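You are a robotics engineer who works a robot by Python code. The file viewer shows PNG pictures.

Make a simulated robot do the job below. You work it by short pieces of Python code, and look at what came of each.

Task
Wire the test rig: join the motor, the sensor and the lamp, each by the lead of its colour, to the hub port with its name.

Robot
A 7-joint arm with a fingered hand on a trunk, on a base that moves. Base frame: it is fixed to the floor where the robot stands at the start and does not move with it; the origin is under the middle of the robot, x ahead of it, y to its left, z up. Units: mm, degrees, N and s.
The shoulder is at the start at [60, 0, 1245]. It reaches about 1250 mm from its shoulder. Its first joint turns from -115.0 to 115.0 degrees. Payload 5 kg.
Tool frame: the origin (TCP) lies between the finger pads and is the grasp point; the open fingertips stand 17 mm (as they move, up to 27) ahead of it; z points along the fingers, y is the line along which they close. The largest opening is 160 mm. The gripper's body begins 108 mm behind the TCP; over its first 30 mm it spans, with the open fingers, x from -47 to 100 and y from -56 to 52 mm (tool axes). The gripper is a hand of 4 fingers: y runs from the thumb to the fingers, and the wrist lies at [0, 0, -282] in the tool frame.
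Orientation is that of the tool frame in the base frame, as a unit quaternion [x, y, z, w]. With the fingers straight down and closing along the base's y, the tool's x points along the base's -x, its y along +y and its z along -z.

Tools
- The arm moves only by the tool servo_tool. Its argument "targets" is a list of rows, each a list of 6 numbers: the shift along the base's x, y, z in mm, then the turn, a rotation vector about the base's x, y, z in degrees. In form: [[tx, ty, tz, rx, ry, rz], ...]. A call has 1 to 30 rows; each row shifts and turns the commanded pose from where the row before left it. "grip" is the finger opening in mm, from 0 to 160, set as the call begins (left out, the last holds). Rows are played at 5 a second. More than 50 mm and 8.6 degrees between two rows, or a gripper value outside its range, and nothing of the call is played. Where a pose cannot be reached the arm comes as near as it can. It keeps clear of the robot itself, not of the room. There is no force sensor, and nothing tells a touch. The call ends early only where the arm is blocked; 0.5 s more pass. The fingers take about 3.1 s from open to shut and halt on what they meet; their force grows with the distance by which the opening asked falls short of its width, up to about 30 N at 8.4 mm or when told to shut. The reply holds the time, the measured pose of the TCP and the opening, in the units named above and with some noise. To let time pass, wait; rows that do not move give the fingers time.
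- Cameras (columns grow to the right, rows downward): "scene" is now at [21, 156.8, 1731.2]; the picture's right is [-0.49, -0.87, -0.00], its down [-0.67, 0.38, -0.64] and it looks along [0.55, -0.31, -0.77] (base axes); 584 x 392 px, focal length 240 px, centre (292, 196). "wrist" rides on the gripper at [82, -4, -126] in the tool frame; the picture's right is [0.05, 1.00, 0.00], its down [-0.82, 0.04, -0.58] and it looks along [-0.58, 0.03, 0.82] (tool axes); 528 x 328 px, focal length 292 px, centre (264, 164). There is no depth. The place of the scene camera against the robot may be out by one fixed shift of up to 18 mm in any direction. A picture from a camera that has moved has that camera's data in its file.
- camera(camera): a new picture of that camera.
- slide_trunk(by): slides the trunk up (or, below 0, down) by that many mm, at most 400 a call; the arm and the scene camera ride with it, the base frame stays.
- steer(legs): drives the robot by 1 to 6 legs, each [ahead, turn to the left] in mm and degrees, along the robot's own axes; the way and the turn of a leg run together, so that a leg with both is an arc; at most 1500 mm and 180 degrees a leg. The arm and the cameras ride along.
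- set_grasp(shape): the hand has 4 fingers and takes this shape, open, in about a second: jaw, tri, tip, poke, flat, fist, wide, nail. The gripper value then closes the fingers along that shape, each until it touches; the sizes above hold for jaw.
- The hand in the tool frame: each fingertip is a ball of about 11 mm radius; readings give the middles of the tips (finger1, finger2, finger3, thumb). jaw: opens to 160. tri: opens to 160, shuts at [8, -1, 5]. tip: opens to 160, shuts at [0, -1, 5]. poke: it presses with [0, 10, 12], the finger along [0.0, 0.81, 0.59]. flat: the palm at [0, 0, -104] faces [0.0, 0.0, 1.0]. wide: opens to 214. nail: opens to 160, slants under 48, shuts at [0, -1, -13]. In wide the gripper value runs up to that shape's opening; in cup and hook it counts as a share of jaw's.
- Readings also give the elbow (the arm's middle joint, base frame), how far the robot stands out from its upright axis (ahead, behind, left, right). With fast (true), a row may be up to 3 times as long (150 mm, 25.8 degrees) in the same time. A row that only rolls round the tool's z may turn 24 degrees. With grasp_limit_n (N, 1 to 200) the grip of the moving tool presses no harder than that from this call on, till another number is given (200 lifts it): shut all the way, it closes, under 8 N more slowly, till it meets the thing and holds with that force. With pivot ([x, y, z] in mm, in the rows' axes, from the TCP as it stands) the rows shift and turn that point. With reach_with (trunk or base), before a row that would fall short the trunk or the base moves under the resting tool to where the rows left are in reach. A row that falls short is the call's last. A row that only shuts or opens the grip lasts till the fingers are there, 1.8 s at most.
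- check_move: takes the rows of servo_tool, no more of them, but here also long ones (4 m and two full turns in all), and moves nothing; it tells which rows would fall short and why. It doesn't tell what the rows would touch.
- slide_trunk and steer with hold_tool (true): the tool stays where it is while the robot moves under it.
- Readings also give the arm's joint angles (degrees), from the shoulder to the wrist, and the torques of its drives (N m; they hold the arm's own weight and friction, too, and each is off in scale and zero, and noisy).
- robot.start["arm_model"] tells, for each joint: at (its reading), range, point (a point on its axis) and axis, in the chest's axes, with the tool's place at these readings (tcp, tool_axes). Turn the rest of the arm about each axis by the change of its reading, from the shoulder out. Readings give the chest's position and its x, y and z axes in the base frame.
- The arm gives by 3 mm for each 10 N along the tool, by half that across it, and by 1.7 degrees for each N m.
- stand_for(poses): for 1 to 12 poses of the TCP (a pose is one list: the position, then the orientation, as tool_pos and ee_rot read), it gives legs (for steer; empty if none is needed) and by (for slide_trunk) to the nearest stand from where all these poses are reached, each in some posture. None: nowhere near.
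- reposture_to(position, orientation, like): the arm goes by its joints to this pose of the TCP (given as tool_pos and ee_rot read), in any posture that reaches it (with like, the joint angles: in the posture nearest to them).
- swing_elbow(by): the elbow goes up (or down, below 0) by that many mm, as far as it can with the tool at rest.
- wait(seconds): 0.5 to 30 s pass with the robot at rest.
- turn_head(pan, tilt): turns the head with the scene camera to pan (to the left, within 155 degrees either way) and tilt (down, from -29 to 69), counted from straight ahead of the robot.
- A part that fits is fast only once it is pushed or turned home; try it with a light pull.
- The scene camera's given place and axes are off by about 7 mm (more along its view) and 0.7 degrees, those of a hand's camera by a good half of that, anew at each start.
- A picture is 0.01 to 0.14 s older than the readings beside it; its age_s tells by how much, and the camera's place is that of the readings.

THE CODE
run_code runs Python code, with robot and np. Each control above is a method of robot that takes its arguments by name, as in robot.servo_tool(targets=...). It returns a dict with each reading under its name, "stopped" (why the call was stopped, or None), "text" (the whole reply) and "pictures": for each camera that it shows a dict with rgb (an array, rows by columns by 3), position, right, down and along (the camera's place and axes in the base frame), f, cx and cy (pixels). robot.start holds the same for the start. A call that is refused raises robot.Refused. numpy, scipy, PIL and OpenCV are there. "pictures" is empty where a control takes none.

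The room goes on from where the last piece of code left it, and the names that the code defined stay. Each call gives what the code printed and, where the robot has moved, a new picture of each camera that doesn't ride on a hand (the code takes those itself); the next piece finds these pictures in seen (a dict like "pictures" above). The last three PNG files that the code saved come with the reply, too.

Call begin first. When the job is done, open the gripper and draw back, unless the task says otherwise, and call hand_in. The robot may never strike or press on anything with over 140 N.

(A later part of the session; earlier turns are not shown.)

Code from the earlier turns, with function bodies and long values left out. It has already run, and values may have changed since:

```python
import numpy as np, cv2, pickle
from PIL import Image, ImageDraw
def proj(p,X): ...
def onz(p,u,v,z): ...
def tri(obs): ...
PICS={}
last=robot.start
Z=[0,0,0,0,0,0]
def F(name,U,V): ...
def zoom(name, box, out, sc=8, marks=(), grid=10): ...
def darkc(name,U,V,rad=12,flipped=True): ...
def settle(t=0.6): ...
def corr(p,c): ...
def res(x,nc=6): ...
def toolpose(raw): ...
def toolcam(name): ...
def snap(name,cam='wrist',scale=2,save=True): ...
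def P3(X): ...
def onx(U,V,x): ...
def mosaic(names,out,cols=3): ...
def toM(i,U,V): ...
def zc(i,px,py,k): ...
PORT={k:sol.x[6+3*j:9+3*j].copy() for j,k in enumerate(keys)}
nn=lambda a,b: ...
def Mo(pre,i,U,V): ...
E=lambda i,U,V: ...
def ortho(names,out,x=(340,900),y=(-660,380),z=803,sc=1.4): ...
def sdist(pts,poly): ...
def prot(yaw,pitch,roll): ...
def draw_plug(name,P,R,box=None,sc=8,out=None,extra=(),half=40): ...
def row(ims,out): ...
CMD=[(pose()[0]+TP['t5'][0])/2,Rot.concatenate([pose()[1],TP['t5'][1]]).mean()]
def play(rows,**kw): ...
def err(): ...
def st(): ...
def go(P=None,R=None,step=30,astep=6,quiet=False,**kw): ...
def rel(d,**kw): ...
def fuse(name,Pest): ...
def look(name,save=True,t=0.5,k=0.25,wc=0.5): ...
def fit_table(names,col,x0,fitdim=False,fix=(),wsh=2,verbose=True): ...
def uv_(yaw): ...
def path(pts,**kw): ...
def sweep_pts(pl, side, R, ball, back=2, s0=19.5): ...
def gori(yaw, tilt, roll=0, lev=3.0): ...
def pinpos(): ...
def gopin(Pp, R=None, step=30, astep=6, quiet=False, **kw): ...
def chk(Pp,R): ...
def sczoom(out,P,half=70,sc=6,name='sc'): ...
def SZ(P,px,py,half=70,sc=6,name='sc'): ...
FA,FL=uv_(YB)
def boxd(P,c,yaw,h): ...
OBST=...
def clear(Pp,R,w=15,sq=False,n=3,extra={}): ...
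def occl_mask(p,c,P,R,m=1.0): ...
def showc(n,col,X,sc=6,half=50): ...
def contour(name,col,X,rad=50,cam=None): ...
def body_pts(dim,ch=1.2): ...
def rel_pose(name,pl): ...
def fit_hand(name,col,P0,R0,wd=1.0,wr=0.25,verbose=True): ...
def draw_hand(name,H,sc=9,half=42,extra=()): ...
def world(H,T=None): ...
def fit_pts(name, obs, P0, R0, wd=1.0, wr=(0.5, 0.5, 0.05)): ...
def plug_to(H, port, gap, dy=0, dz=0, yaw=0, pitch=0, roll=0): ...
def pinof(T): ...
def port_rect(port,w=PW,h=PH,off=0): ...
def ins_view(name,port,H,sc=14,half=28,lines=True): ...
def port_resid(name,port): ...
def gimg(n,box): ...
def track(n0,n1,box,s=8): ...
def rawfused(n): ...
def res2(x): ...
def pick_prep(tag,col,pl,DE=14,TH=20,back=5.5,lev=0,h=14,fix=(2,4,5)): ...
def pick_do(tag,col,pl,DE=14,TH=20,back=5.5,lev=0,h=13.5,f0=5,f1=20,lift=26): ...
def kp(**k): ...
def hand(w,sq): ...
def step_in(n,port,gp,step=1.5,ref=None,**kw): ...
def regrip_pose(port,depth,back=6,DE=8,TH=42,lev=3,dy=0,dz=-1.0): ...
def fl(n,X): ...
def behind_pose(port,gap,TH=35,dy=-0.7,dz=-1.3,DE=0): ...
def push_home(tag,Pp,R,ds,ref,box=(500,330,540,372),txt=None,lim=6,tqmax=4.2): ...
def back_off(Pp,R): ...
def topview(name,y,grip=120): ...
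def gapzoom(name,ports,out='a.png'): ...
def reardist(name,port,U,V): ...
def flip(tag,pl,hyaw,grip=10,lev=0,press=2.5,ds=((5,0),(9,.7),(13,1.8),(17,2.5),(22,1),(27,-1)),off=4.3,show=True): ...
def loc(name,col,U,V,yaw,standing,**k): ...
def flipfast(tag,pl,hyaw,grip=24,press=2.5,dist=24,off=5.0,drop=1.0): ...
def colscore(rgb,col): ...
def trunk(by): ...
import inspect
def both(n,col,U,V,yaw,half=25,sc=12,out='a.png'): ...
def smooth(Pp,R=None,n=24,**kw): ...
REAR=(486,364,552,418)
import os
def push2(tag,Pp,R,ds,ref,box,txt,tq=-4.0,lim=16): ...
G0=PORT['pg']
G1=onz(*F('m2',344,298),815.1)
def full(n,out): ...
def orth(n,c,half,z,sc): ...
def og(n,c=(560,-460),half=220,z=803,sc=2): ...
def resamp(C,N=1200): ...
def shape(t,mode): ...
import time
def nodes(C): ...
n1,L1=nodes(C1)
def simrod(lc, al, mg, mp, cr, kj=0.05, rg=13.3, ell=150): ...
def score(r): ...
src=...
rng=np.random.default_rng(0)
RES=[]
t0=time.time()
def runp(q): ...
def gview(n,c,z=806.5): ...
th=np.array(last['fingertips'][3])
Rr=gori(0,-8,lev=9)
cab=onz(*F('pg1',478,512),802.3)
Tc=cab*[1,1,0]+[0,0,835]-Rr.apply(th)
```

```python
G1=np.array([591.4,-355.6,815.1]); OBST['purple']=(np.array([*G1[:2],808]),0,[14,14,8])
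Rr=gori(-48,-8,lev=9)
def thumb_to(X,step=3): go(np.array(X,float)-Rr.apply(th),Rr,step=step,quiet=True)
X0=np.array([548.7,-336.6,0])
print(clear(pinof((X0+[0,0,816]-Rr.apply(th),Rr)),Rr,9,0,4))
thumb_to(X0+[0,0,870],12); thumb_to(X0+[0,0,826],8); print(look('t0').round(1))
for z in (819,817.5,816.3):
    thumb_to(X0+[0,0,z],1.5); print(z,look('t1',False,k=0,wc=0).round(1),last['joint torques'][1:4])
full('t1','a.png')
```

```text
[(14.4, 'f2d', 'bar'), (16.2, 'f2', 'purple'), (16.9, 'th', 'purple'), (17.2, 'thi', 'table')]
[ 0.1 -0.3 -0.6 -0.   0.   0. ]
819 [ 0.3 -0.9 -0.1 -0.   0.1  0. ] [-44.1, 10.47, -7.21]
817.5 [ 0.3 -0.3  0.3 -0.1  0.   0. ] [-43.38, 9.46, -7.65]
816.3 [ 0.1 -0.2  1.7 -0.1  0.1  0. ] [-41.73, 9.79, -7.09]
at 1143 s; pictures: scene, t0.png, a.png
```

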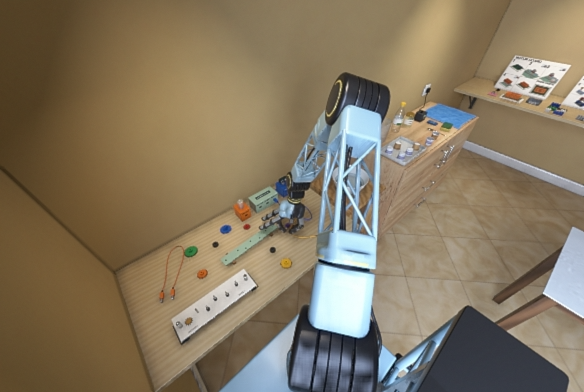

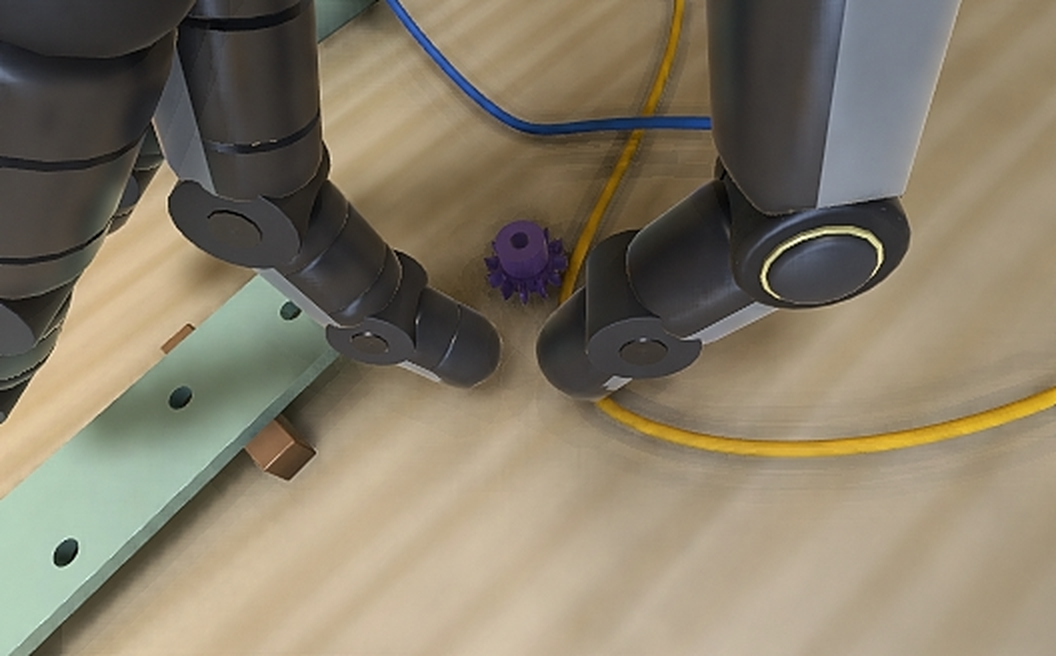

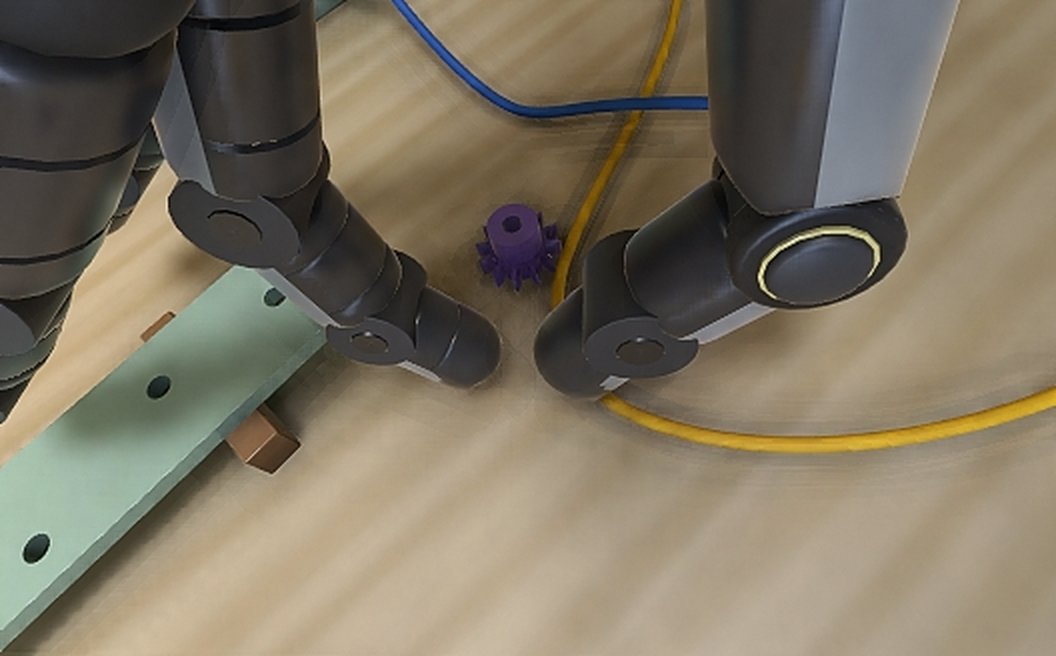

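```python
d,_=uv_(-12); names=['t1']
for i in range(1,8):
    thumb_to(X0+3*i*d+[0,0,816.6],1.0); look('t%d'%(i+1),False,k=0,wc=0); names.append('t%d'%(i+1))
def gv2(n,c,z=806.5,half=26,sc=9):
    a=orth(n,c,half,z,sc); im=Image.fromarray(np.clip((a/255.)**.6*255,0,255).astype(np.uint8)); d_=ImageDraw.Draw(im); d_.text((4,4),n,fill='red'); return im
ims=[gv2(n,G1+[9,0,0]) for n in names]
M=Image.new('RGB',(468*4,468*2))
for i,im in enumerate(ims): M.paste(im,(468*(i%4),468*(i//4)))
M.save('a.png')
```

```text
at 1154 s; pictures: scene, a.png
```

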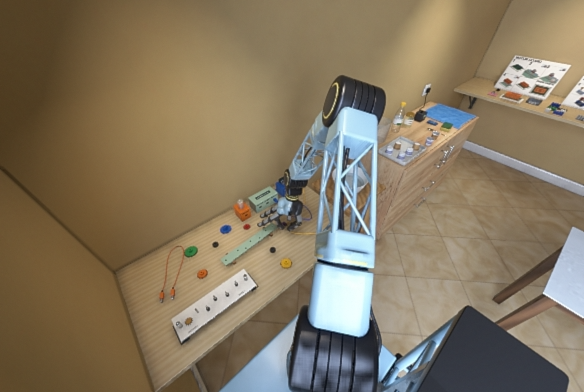

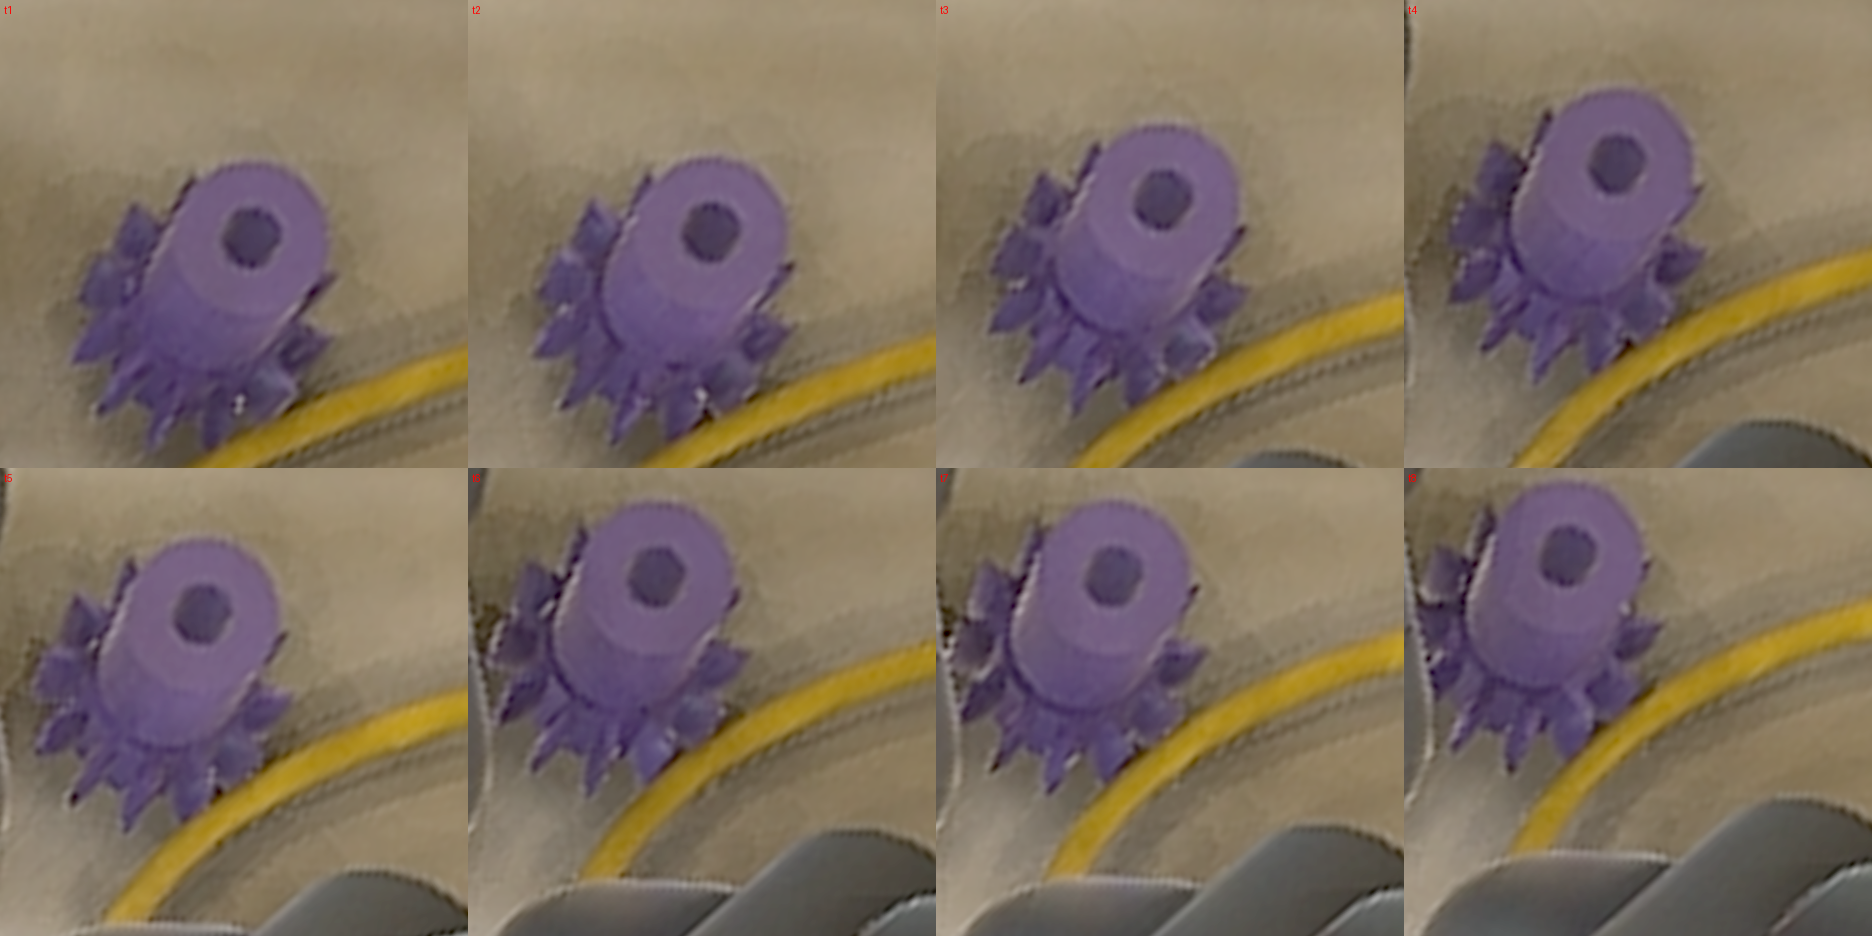

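```python
thumb_to(X0+21*d+[0,0,830],3); thumb_to(X0+21*d+[0,0,875],10)
gopin([612,-345,900],gori(0,-20,lev=0),step=10,quiet=True,grip=80); look('pg2',False,t=1.5)
full('pg2','b.png'); gview('pg2',np.array([608,-345,0.])).save('a.png')
```

```text
at 1160 s; pictures: scene, b.png, a.png
```

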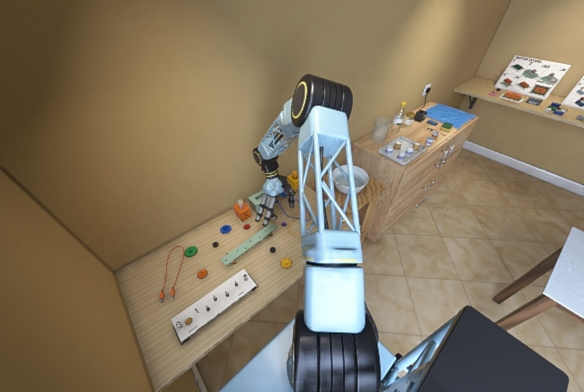

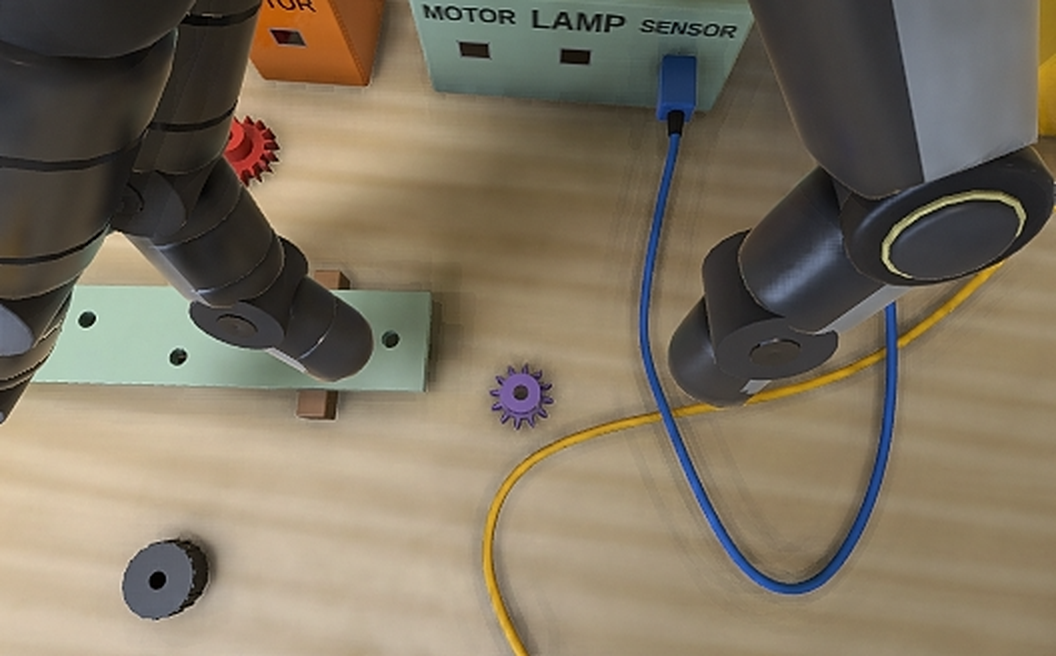

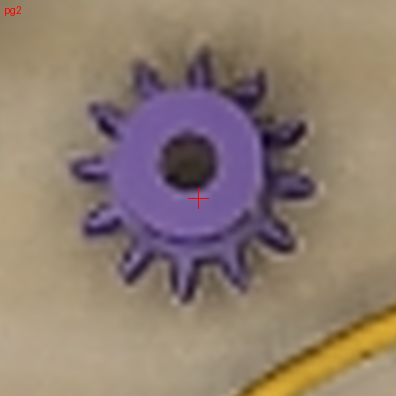

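```python
def o2img(n,c,px,py,z=806.5,half=22,sc=9):
    X=np.array([c[0]+half-py/sc,c[1]+half-px/sc,z]); return (PICS[n],*proj(PICS[n],X))
print(tri([o2img('t1',G1+[9,0,0],251,236,half=26),o2img('pg1',G1,1799-1584,215)]))
print(tri([o2img('t8',G1+[9,0,0],1567-1404,556-468,half=26),o2img('pg2',[608,-345],188,161)]))
print(tri([o2img('y2',G0,525-396,184),o2img('k9',G0,1325-1188,238),o2img('f2',G0,117,163)]))
G2=np.array([610.4,-344.4,819.]); OBST.pop('purple',None)
for yw in (50,58,66):
    Rg=gori(yw,0,lev=2); print(yw,clear(G2,Rg,26,0,3),clear(G2,Rg,15,1,3))
for P_ in ([400,-110,819],[560,-130,819],[450,-130,819]):
    print(P_,clear(P_,gori(43,0,lev=2),26,0,3),clear(P_,gori(43,0,lev=2),15,1,3))
```

```text
(array([ 590.24 , -355.049,  817.838]), [5.3, 4.1])
(array([ 610.567, -344.443,  815.673]), [0.4, 0.3])
(array([ 519.193, -364.803,  818.069]), [0.8, 0.4, 2.0])
50 [(18.0, 'f2', 'bar'), (18.7, 'f3_0', 'blk2'), (20.7, 'f2d', 'table')] [(12.5, 'f1_0', 'table'), (12.5, 'f3_0', 'table'), (18.4, 'f2', 'bar')]
58 [(20.7, 'f2d', 'table'), (21.3, 'f2', 'bar'), (22.4, 'thi', 'table')] [(12.5, 'f1_0', 'table'), (12.5, 'f3_0', 'table'), (20.5, 'f2d', 'table')]
66 [(20.7, 'f2d', 'table'), (22.4, 'thi', 'table'), (24.5, 'f2', 'bar')] [(12.5, 'f1_0', 'table'), (12.5, 'f3_0', 'table'), (20.5, 'f2d', 'table')]
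[400, -110, 819] [(20.7, 'f2d', 'table'), (22.4, 'thi', 'table'), (30.5, 'f1_0', 'table')] [(12.5, 'f1_0', 'table'), (12.5, 'f3_0', 'table'), (20.5, 'f2d', 'table')]
[560, -130, 819] [(-39.2, 'f3_0', 'panel'), (-24.8, 'f1_0', 'panel'), (-22.1, 'f3_1', 'panel')] [(-18.5, 'f3_0', 'panel'), (-15.7, 'f3_1', 'panel'), (-4.0, 'f1_0', 'panel')]
[450, -130, 819] [(5.4, 'f2p', 'panel'), (9.9, 'f3_2', 'panel'), (12.1, 'f2d', 'panel')] [(-0.4, 'f3_1', 'panel'), (0.7, 'f3_2', 'panel'), (6.4, 'f3_0', 'panel')]
at 1160 s; pictures: none, as the robot has not moved
```

```python
Rg=gori(58,0,lev=2); G2=np.array([610.5,-344.4,818.5])
gopin([600,-344,900],gori(20,0,lev=0),step=10,quiet=True,grip=28); gopin(G2+[0,0,45],Rg,step=10,quiet=True); look('pa',False)
gopin(G2+[0,0,12],Rg,step=6,quiet=True); look('pb',False)
U,V=fl('pb',[610.5,-344.4,817]); print(U,V)
zoom('pb',(420,290,620,450),'a.png',8,marks=()); full('pb','b.png')
```

```text
520.7 364.5
at 1167 s; pictures: scene, a.png, b.png
```

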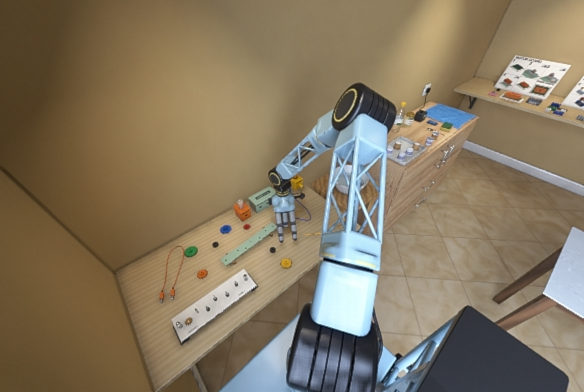

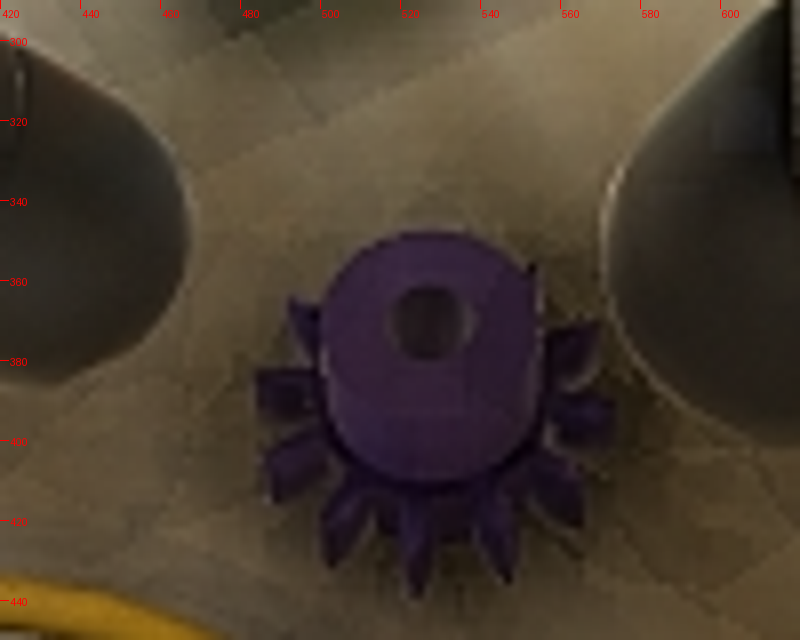

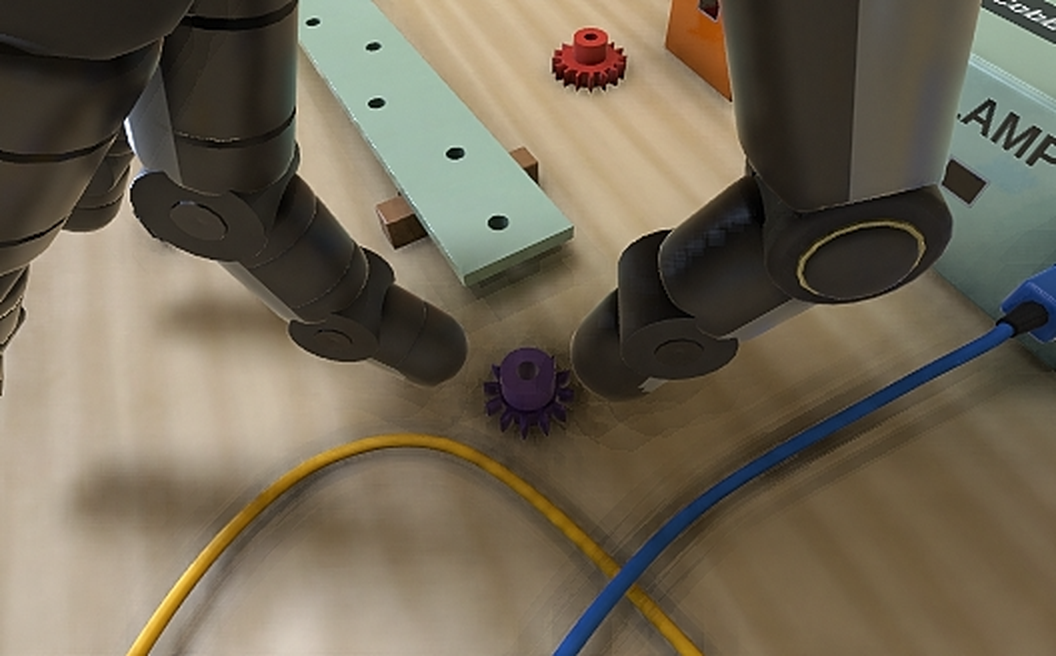

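```python
X=onz(*F('pb',527.5,370.5),816.5); print(X); G2=np.array([*X[:2],817.5])
gopin(G2+[0,0,4],Rg,step=3,quiet=True); gopin(G2,Rg,step=2,quiet=True); print(look('pc',False,k=0,wc=0).round(1))
play([Z],grip=0,grasp_limit_n=5); look('pd',False,k=0,wc=0,t=1); print(last['width'])
rel([0,0,10],step=4,quiet=True); look('pe',False,k=0,t=1); print(last['width'])
row([zoom(n,(440,280,600,440),None,7) for n in('pc','pd','pe')],'a.png')
```

```text
[ 611.382 -346.855  816.5  ]
[-0.2 -0.7  0.1  0.1 -0.4  0.1]
11.5
11.5
at 1174 s; pictures: scene, a.png
```

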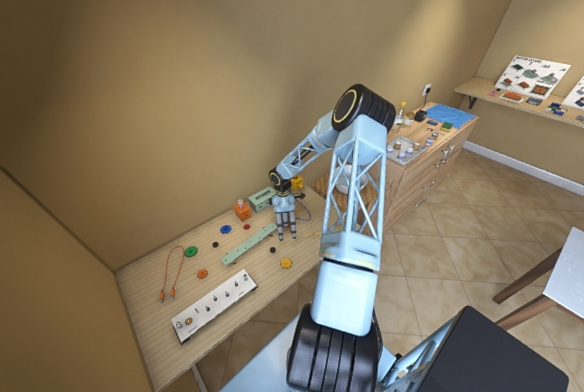

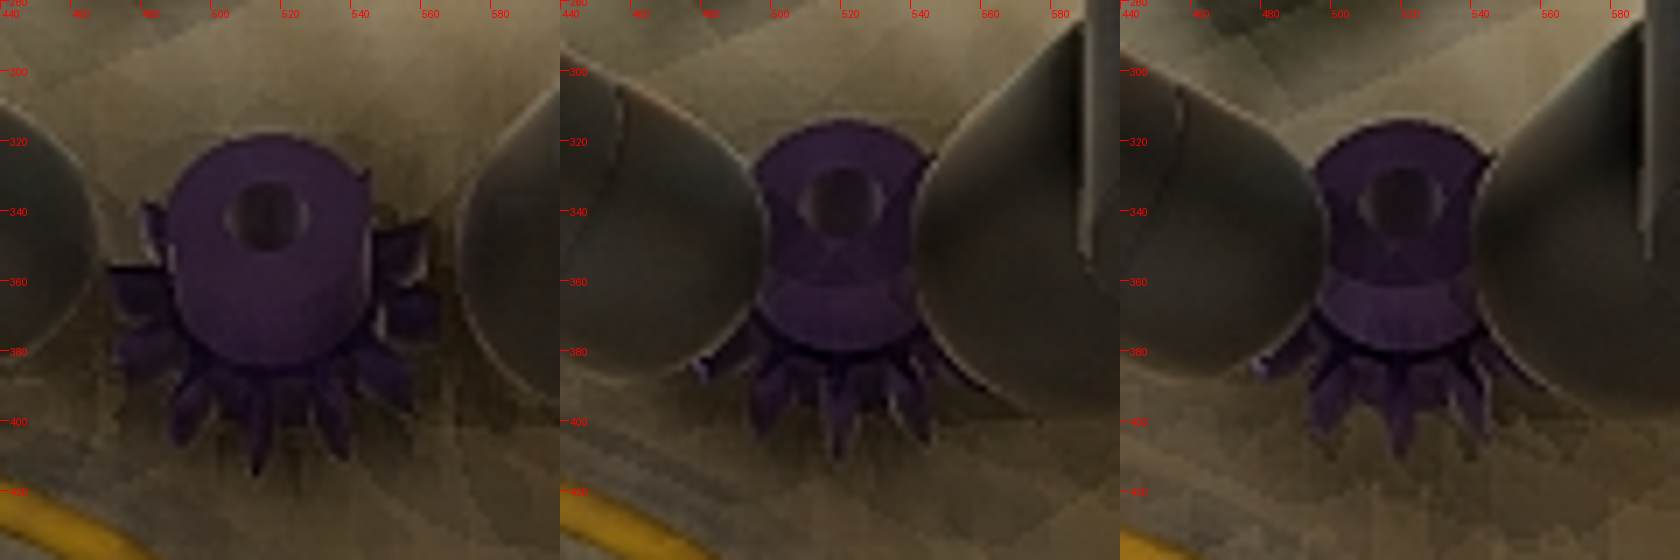

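```python
gopin(G2+[0,0,60],None,step=8,quiet=True); look('pf',False); print(last['width'])
Rg2=gori(41,0,lev=2); G3=np.array([412,-128,817.5]); print(clear(G3,Rg2,15,1,3),clear(G3,Rg2,28,0,3))
gopin([470,-260,878],Rg2,step=12,quiet=True); gopin(G3+[0,0,55],Rg2,step=12,quiet=True); look('ph')
gopin(G3+[0,0,8],Rg2,step=6,quiet=True); look('pi',False); print(last['width'])
full('pi','a.png')
```

```text
11.5
[(11.0, 'f1_0', 'table'), (11.0, 'f3_0', 'table'), (19.0, 'f2d', 'table')] [(19.3, 'f2d', 'table'), (19.7, 'thi', 'ygear'), (20.8, 'thi', 'table')]
11.5
at 1185 s; pictures: scene, ph.png, a.png
```

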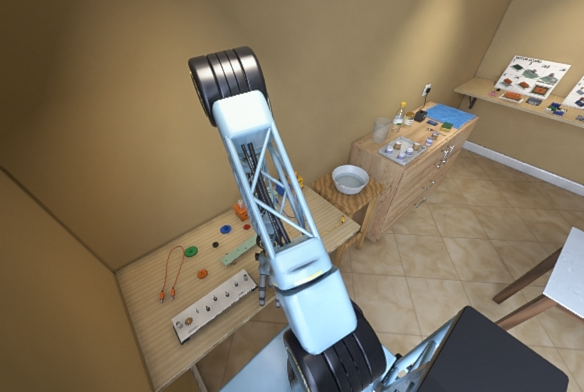

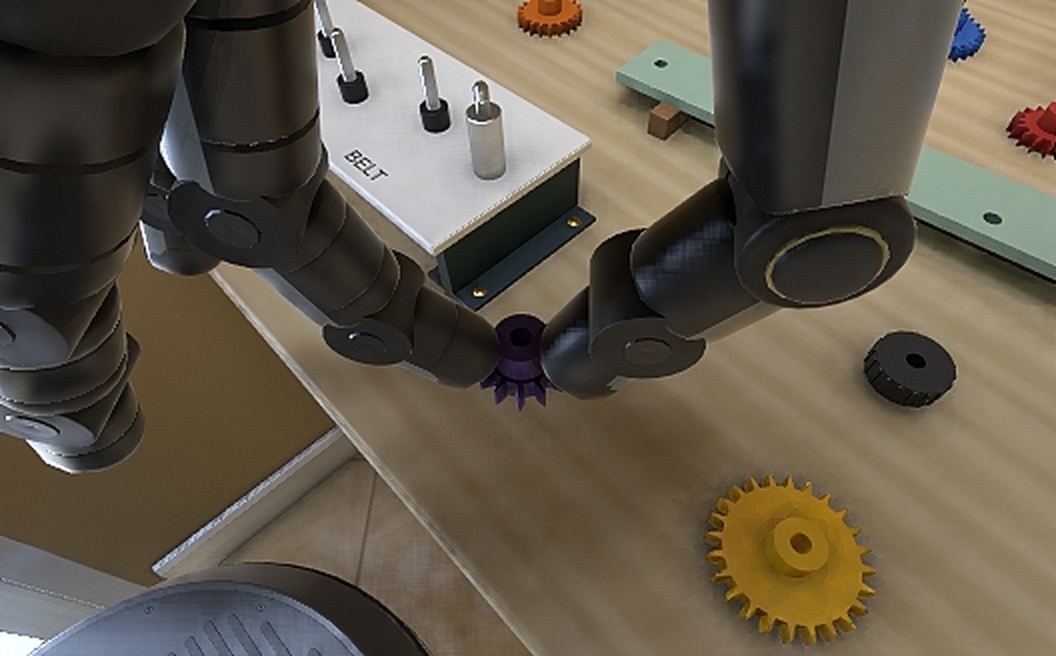

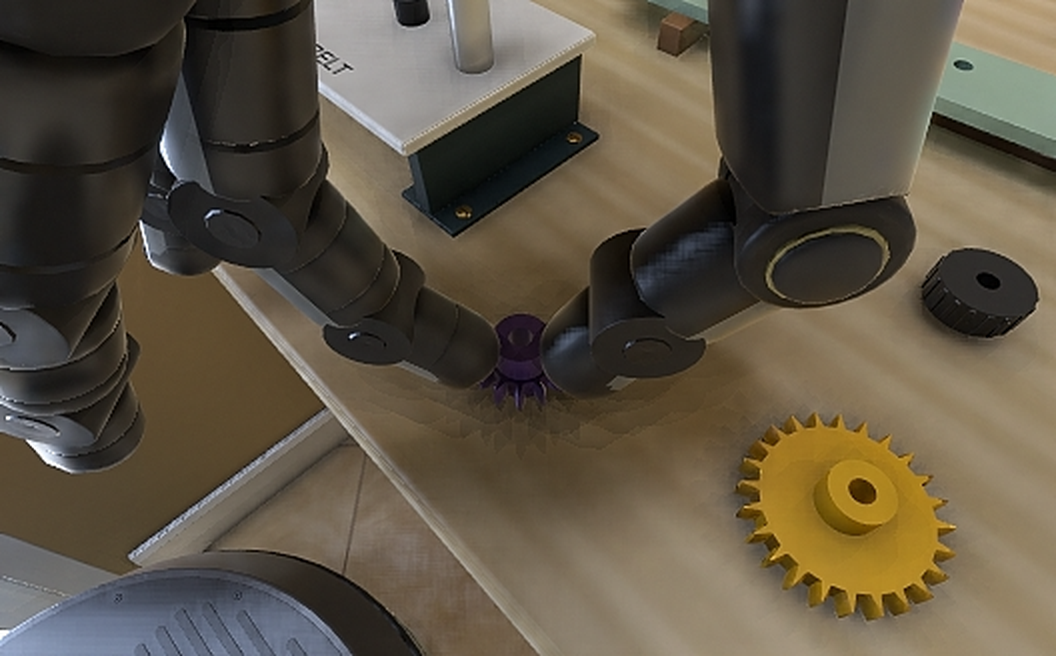

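```python
gopin(G3+[0,0,2],Rg2,step=3,quiet=True); gopin(G3+[0,0,-0.3],Rg2,step=1.2,quiet=True); print(look('pj',False,k=0,wc=0).round(1))
play([Z],grip=28,grasp_limit_n=200); settle(1); look('pk',False,k=0)
rel([0,0,35],step=6,quiet=True); rel([0,0,50],step=12,quiet=True)
gopin([415,-135,925],gori(30,-20,lev=0),step=10,quiet=True,grip=60); look('pg3',False,t=1)
row([zoom('pj',(440,280,600,440),None,5),zoom('pk',(440,280,600,440),None,5),gview('pg3',G3)],'a.png')
```

```text
[-1.9 -0.7  0.3  0.  -0.2 -0.3]
at 1197 s; pictures: scene, a.png
```

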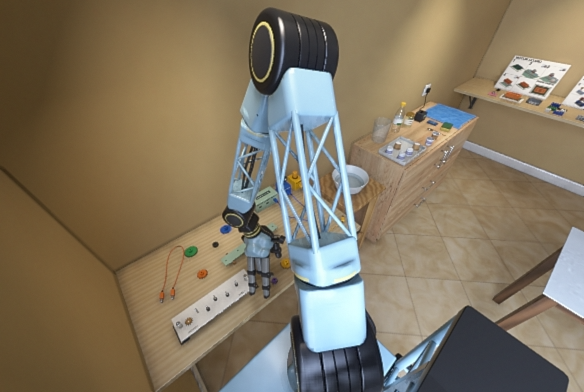

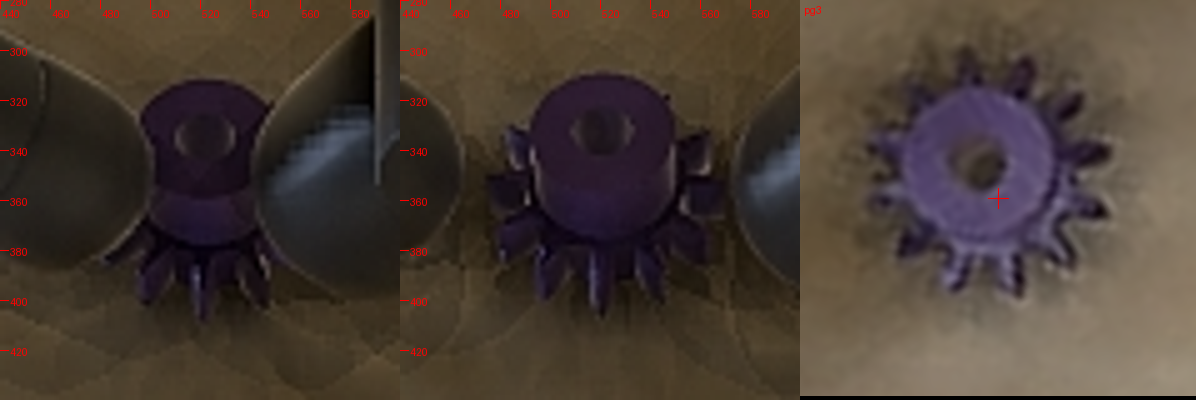

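```python
G3=np.array([414.9,-126.9,817.5]); OBST['purple']=(np.array([*G3[:2],808]),0,[14,14,8]); OBST['pLd']=(PORT['dL']-13*FA-[0,0,1.5],-1.87,[13,7.3,6])
gopin([430,-300,950],gori(0,0,lev=0),step=20,quiet=True,grip=24)
gopin([428,-570,885],gori(-43,0,lev=0),step=20,quiet=True); look('m3')
```

```text
at 1203 s; pictures: scene, m3.png
```

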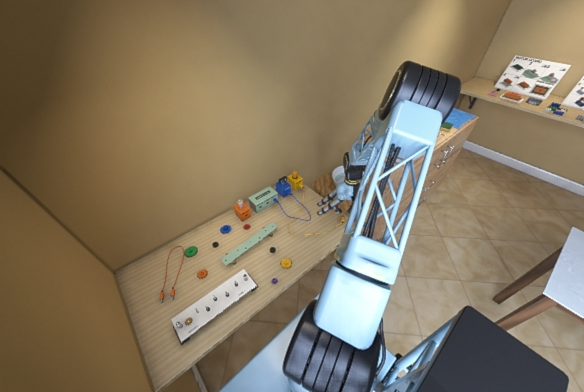

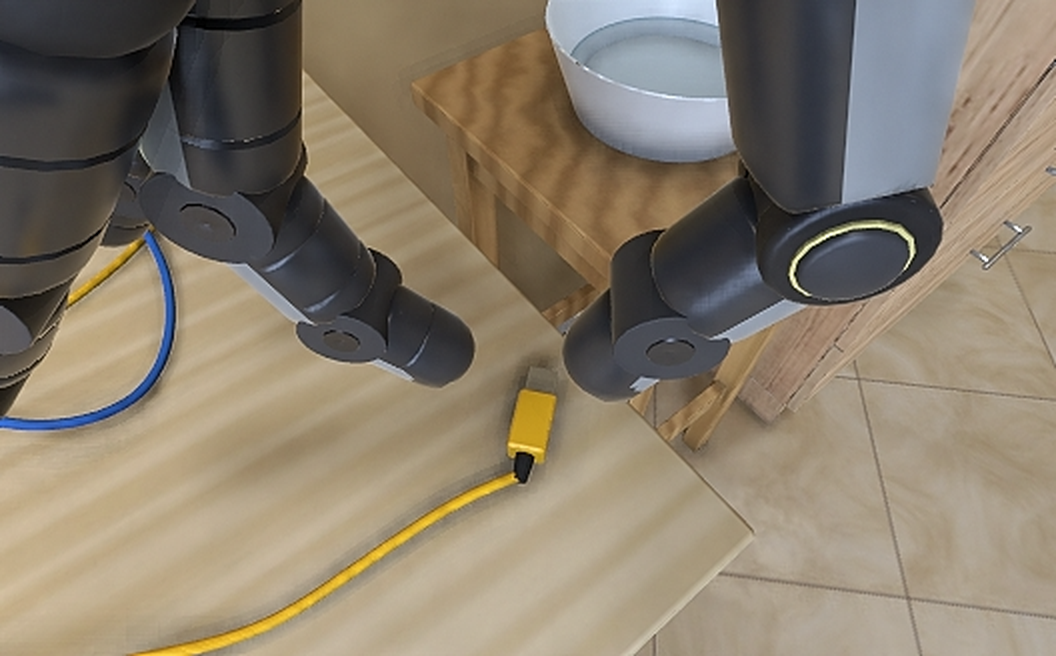

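```python
plB=loc('m3','y',532,422,-53,False)
plB=pick_prep('m4','y',plB,DE=12,TH=7,back=6,h=10.5)
draw_plug('m4a',plB[:3],prot(plB[3],0,0),sc=5,half=55,out='b.png')
pick_do('u','y',plB,DE=12,TH=7,back=6,h=10.5,f0=9,f1=9)
H0=rel_pose('ub',plB)
row([zoom(n,(470,260,580,430),None,10,grid=5) for n in('ub','ud')],'a.png')
```

```text
y [ 434.8 -582.6  805.9  -52.1    0.    -0. ] dim [25.8 14.6 11.8] rms 0.21 shifts [ 0. -0.]
clear [(10.6, 'f2d', 'table'), (13.9, 'f1_0', 'table')] [(-3.0, 'f1_0', 'table'), (4.3, 'f3_0', 'table')]
y [ 434.3 -581.9  805.9  -51.6    0.    -0. ] dim [25.8 14.6 11.8] rms 0.24 shifts [ 0. -0.]
touch [ 0.4 -1.5  3.4 -0.5  0.1  0. ] [-0.86, -41.26, 7.8, -8.11, 0.12, -0.13, -0.26]
14.8
12.6 [[29.8, 103.6, 0.6], [0.6, 13.4, 5.8], [-30.7, 105.3, 0.3], [0.0, -19.0, 4.1]]
at 1212 s; pictures: scene, b.png, a.png
```

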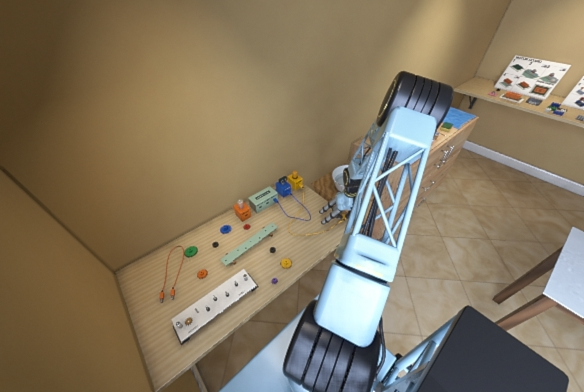

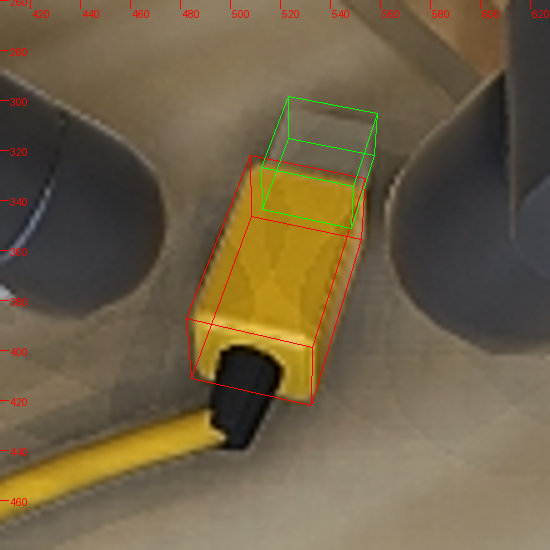

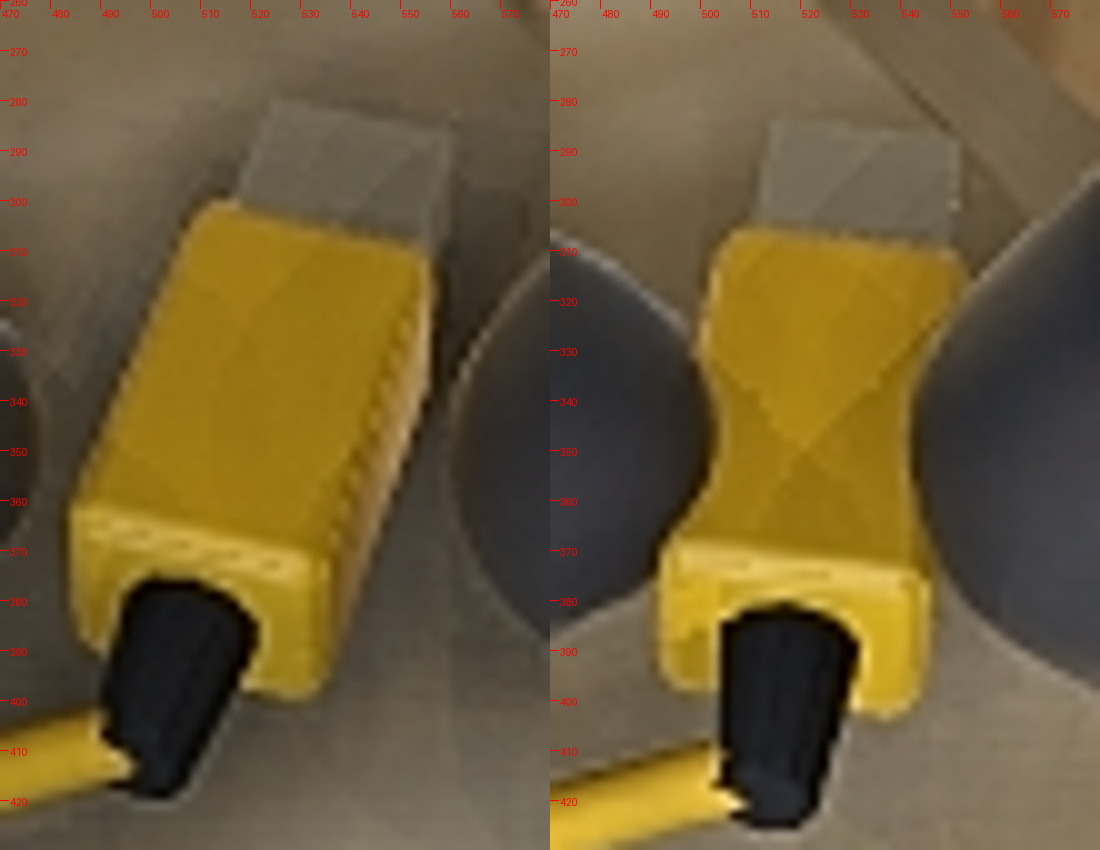

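```python
Hb=fit_pts('ub',kp(FTL=(510,300.5),FTR=(555,309.5),RBL=(486,389),RBR=(534,400),ML=(524,279),MR=(560.5,286.5),REL=(499.5,413)),*H0,wd=.5,wr=(3,3,.03))
H=fit_pts('ud',kp(FTL=(505.5,306),FTR=(552,310.5),RBL=(493,397.5),RBR=(544,403),ML=(514.5,283.5),MR=(552.5,287.5),REL=(514,419)),*Hb,wd=.5,wr=(.4,.4,.03))
print(Hb[0],H[0],world(H)[2],CMD[1].as_euler('ZYX',degrees=True))
DY,DZ,YW=-0.6,-2.3,3
for gp in (0,-4,-7,-10):
    T=plug_to(H,'hL',gp,dz=DZ,yaw=YW); print(gp,pinof(T).round(1),clear(pinof(T),T[1],12,1,4))
gopin([445,-560,950],gori(-30,0,lev=0),step=10,quiet=True); look('m5',False)
gopin([470,-520,1060],gori(-5,-10,lev=0),step=10,quiet=True); look('m6')
print(track('ud','m6',REAR)); sczoom('a.png',np.array([560,-470,850.]),half=50,sc=8); full('m5','b.png')
```

```text
change [-0.2 -0.4  0.3  0.   0.   0.9] res [ 0.  -0.1 -0.4 -0.1  0.  -0.2  0.1 -0.1  0.3  0.  -0.1  0.2  0.1  0.2  0.2  0.   0.   0. ]
change [ 1.1 -0.7  0.5 -0.   0.4  8.1] res [-0.1 -0.2 -0.3 -0.1 -0.3 -0.1  0.4  0.1  0.2  0.   0.1  0.3  0.1  0.  -0.1 -0.   0.2  0.2]
[-3.761 -0.519 13.961] [-2.698 -1.254 14.507] [-42.627  -0.634   0.332] [ 140.4      7.065 -179.932]
0 [ 729.7 -359.7  839.7] [(1.4, 'f3_0', 'motor'), (5.2, 'f3_1', 'motor'), (6.0, 'thi', 'pS'), (7.4, 'th', 'pS')]
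-4 [ 733.7 -359.8  839.7] [(-1.9, 'f3_0', 'motor'), (2.6, 'f3_1', 'motor'), (5.8, 'thi', 'pS'), (7.4, 'th', 'pS')]
-7 [ 736.7 -359.9  839.7] [(-3.8, 'f3_0', 'motor'), (1.0, 'f3_1', 'motor'), (5.8, 'thi', 'pS'), (7.4, 'th', 'pS')]
-10 [ 739.7 -360.   839.7] [(-4.8, 'f3_0', 'motor'), (-0.1, 'f3_1', 'motor'), (5.1, 'thi', 'hub'), (5.8, 'thi', 'pS')]
[0. 0.]
at 1219 s; pictures: scene, m6.png, a.png, b.png
```

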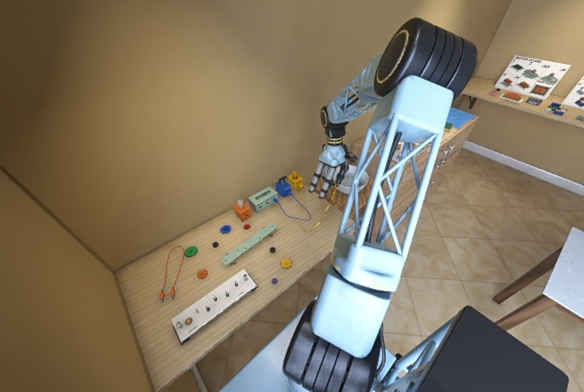

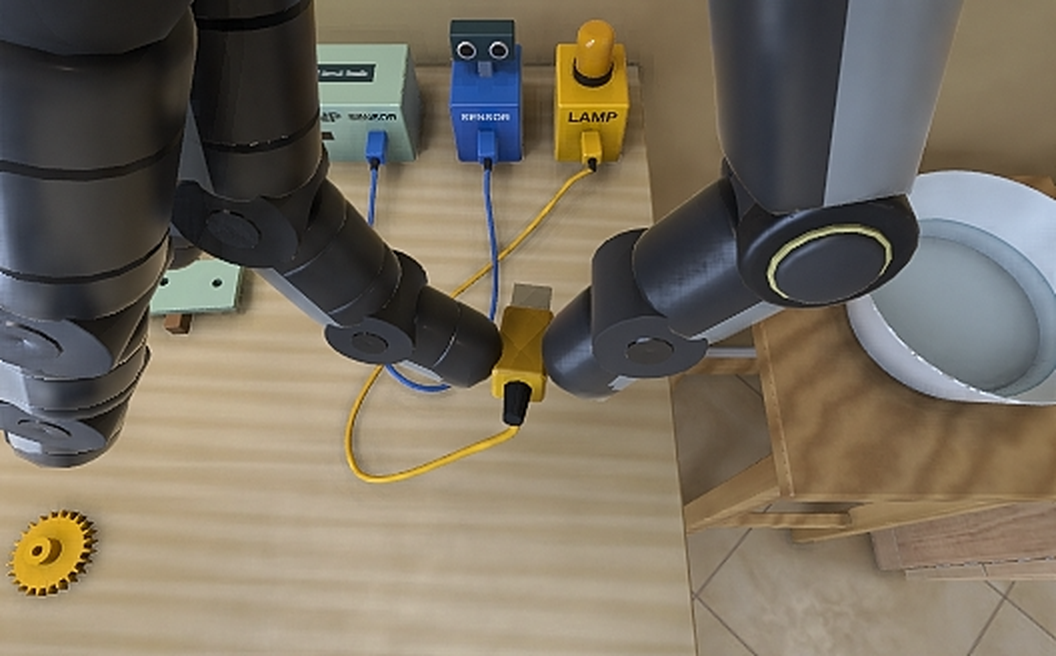

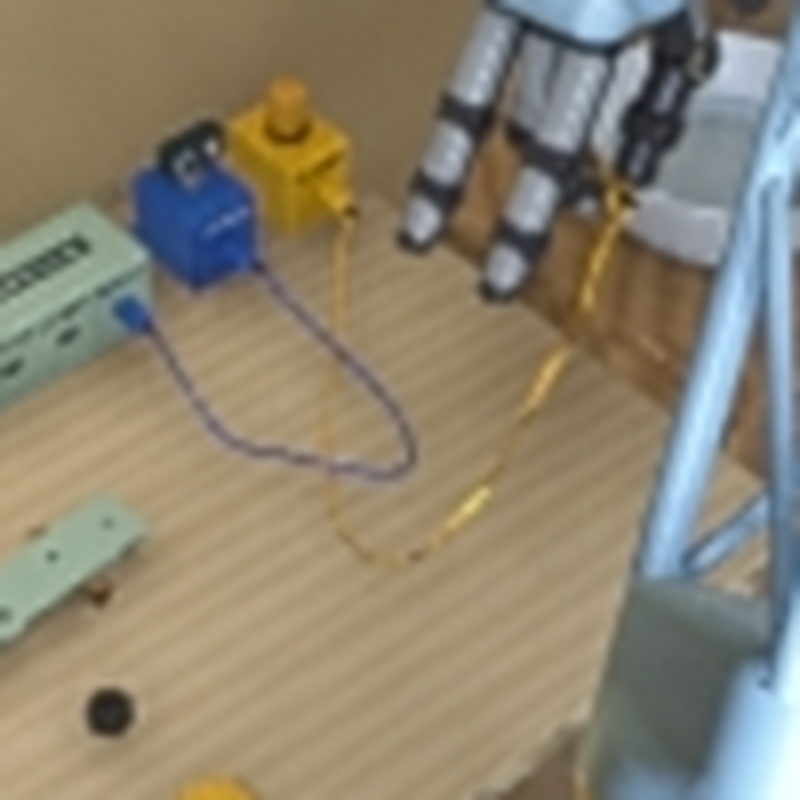

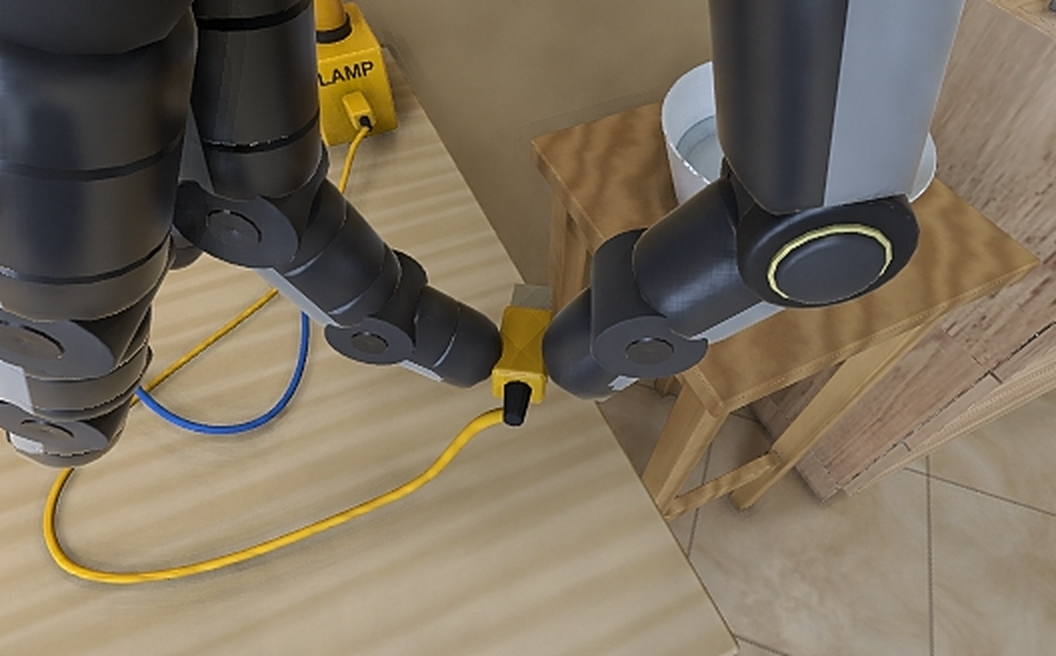

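```python
gopin([560,-380,1060],gori(0,-10,lev=0),step=10,quiet=True); look('m7',False); sczoom('s1.png',np.array([560,-420,850.]),half=50,sc=6)
gopin([640,-350,1000],gori(0,-10,lev=0),step=10,quiet=True); look('m8',False); sczoom('s2.png',np.array([560,-420,850.]),half=50,sc=6)
row([Image.open('s1.png'),Image.open('s2.png')],'a.png'); mosaic(['m7','m8'],'b.png',2); os.remove('s1.png'); os.remove('s2.png')
```

```text
at 1226 s; pictures: scene, a.png, b.png
```

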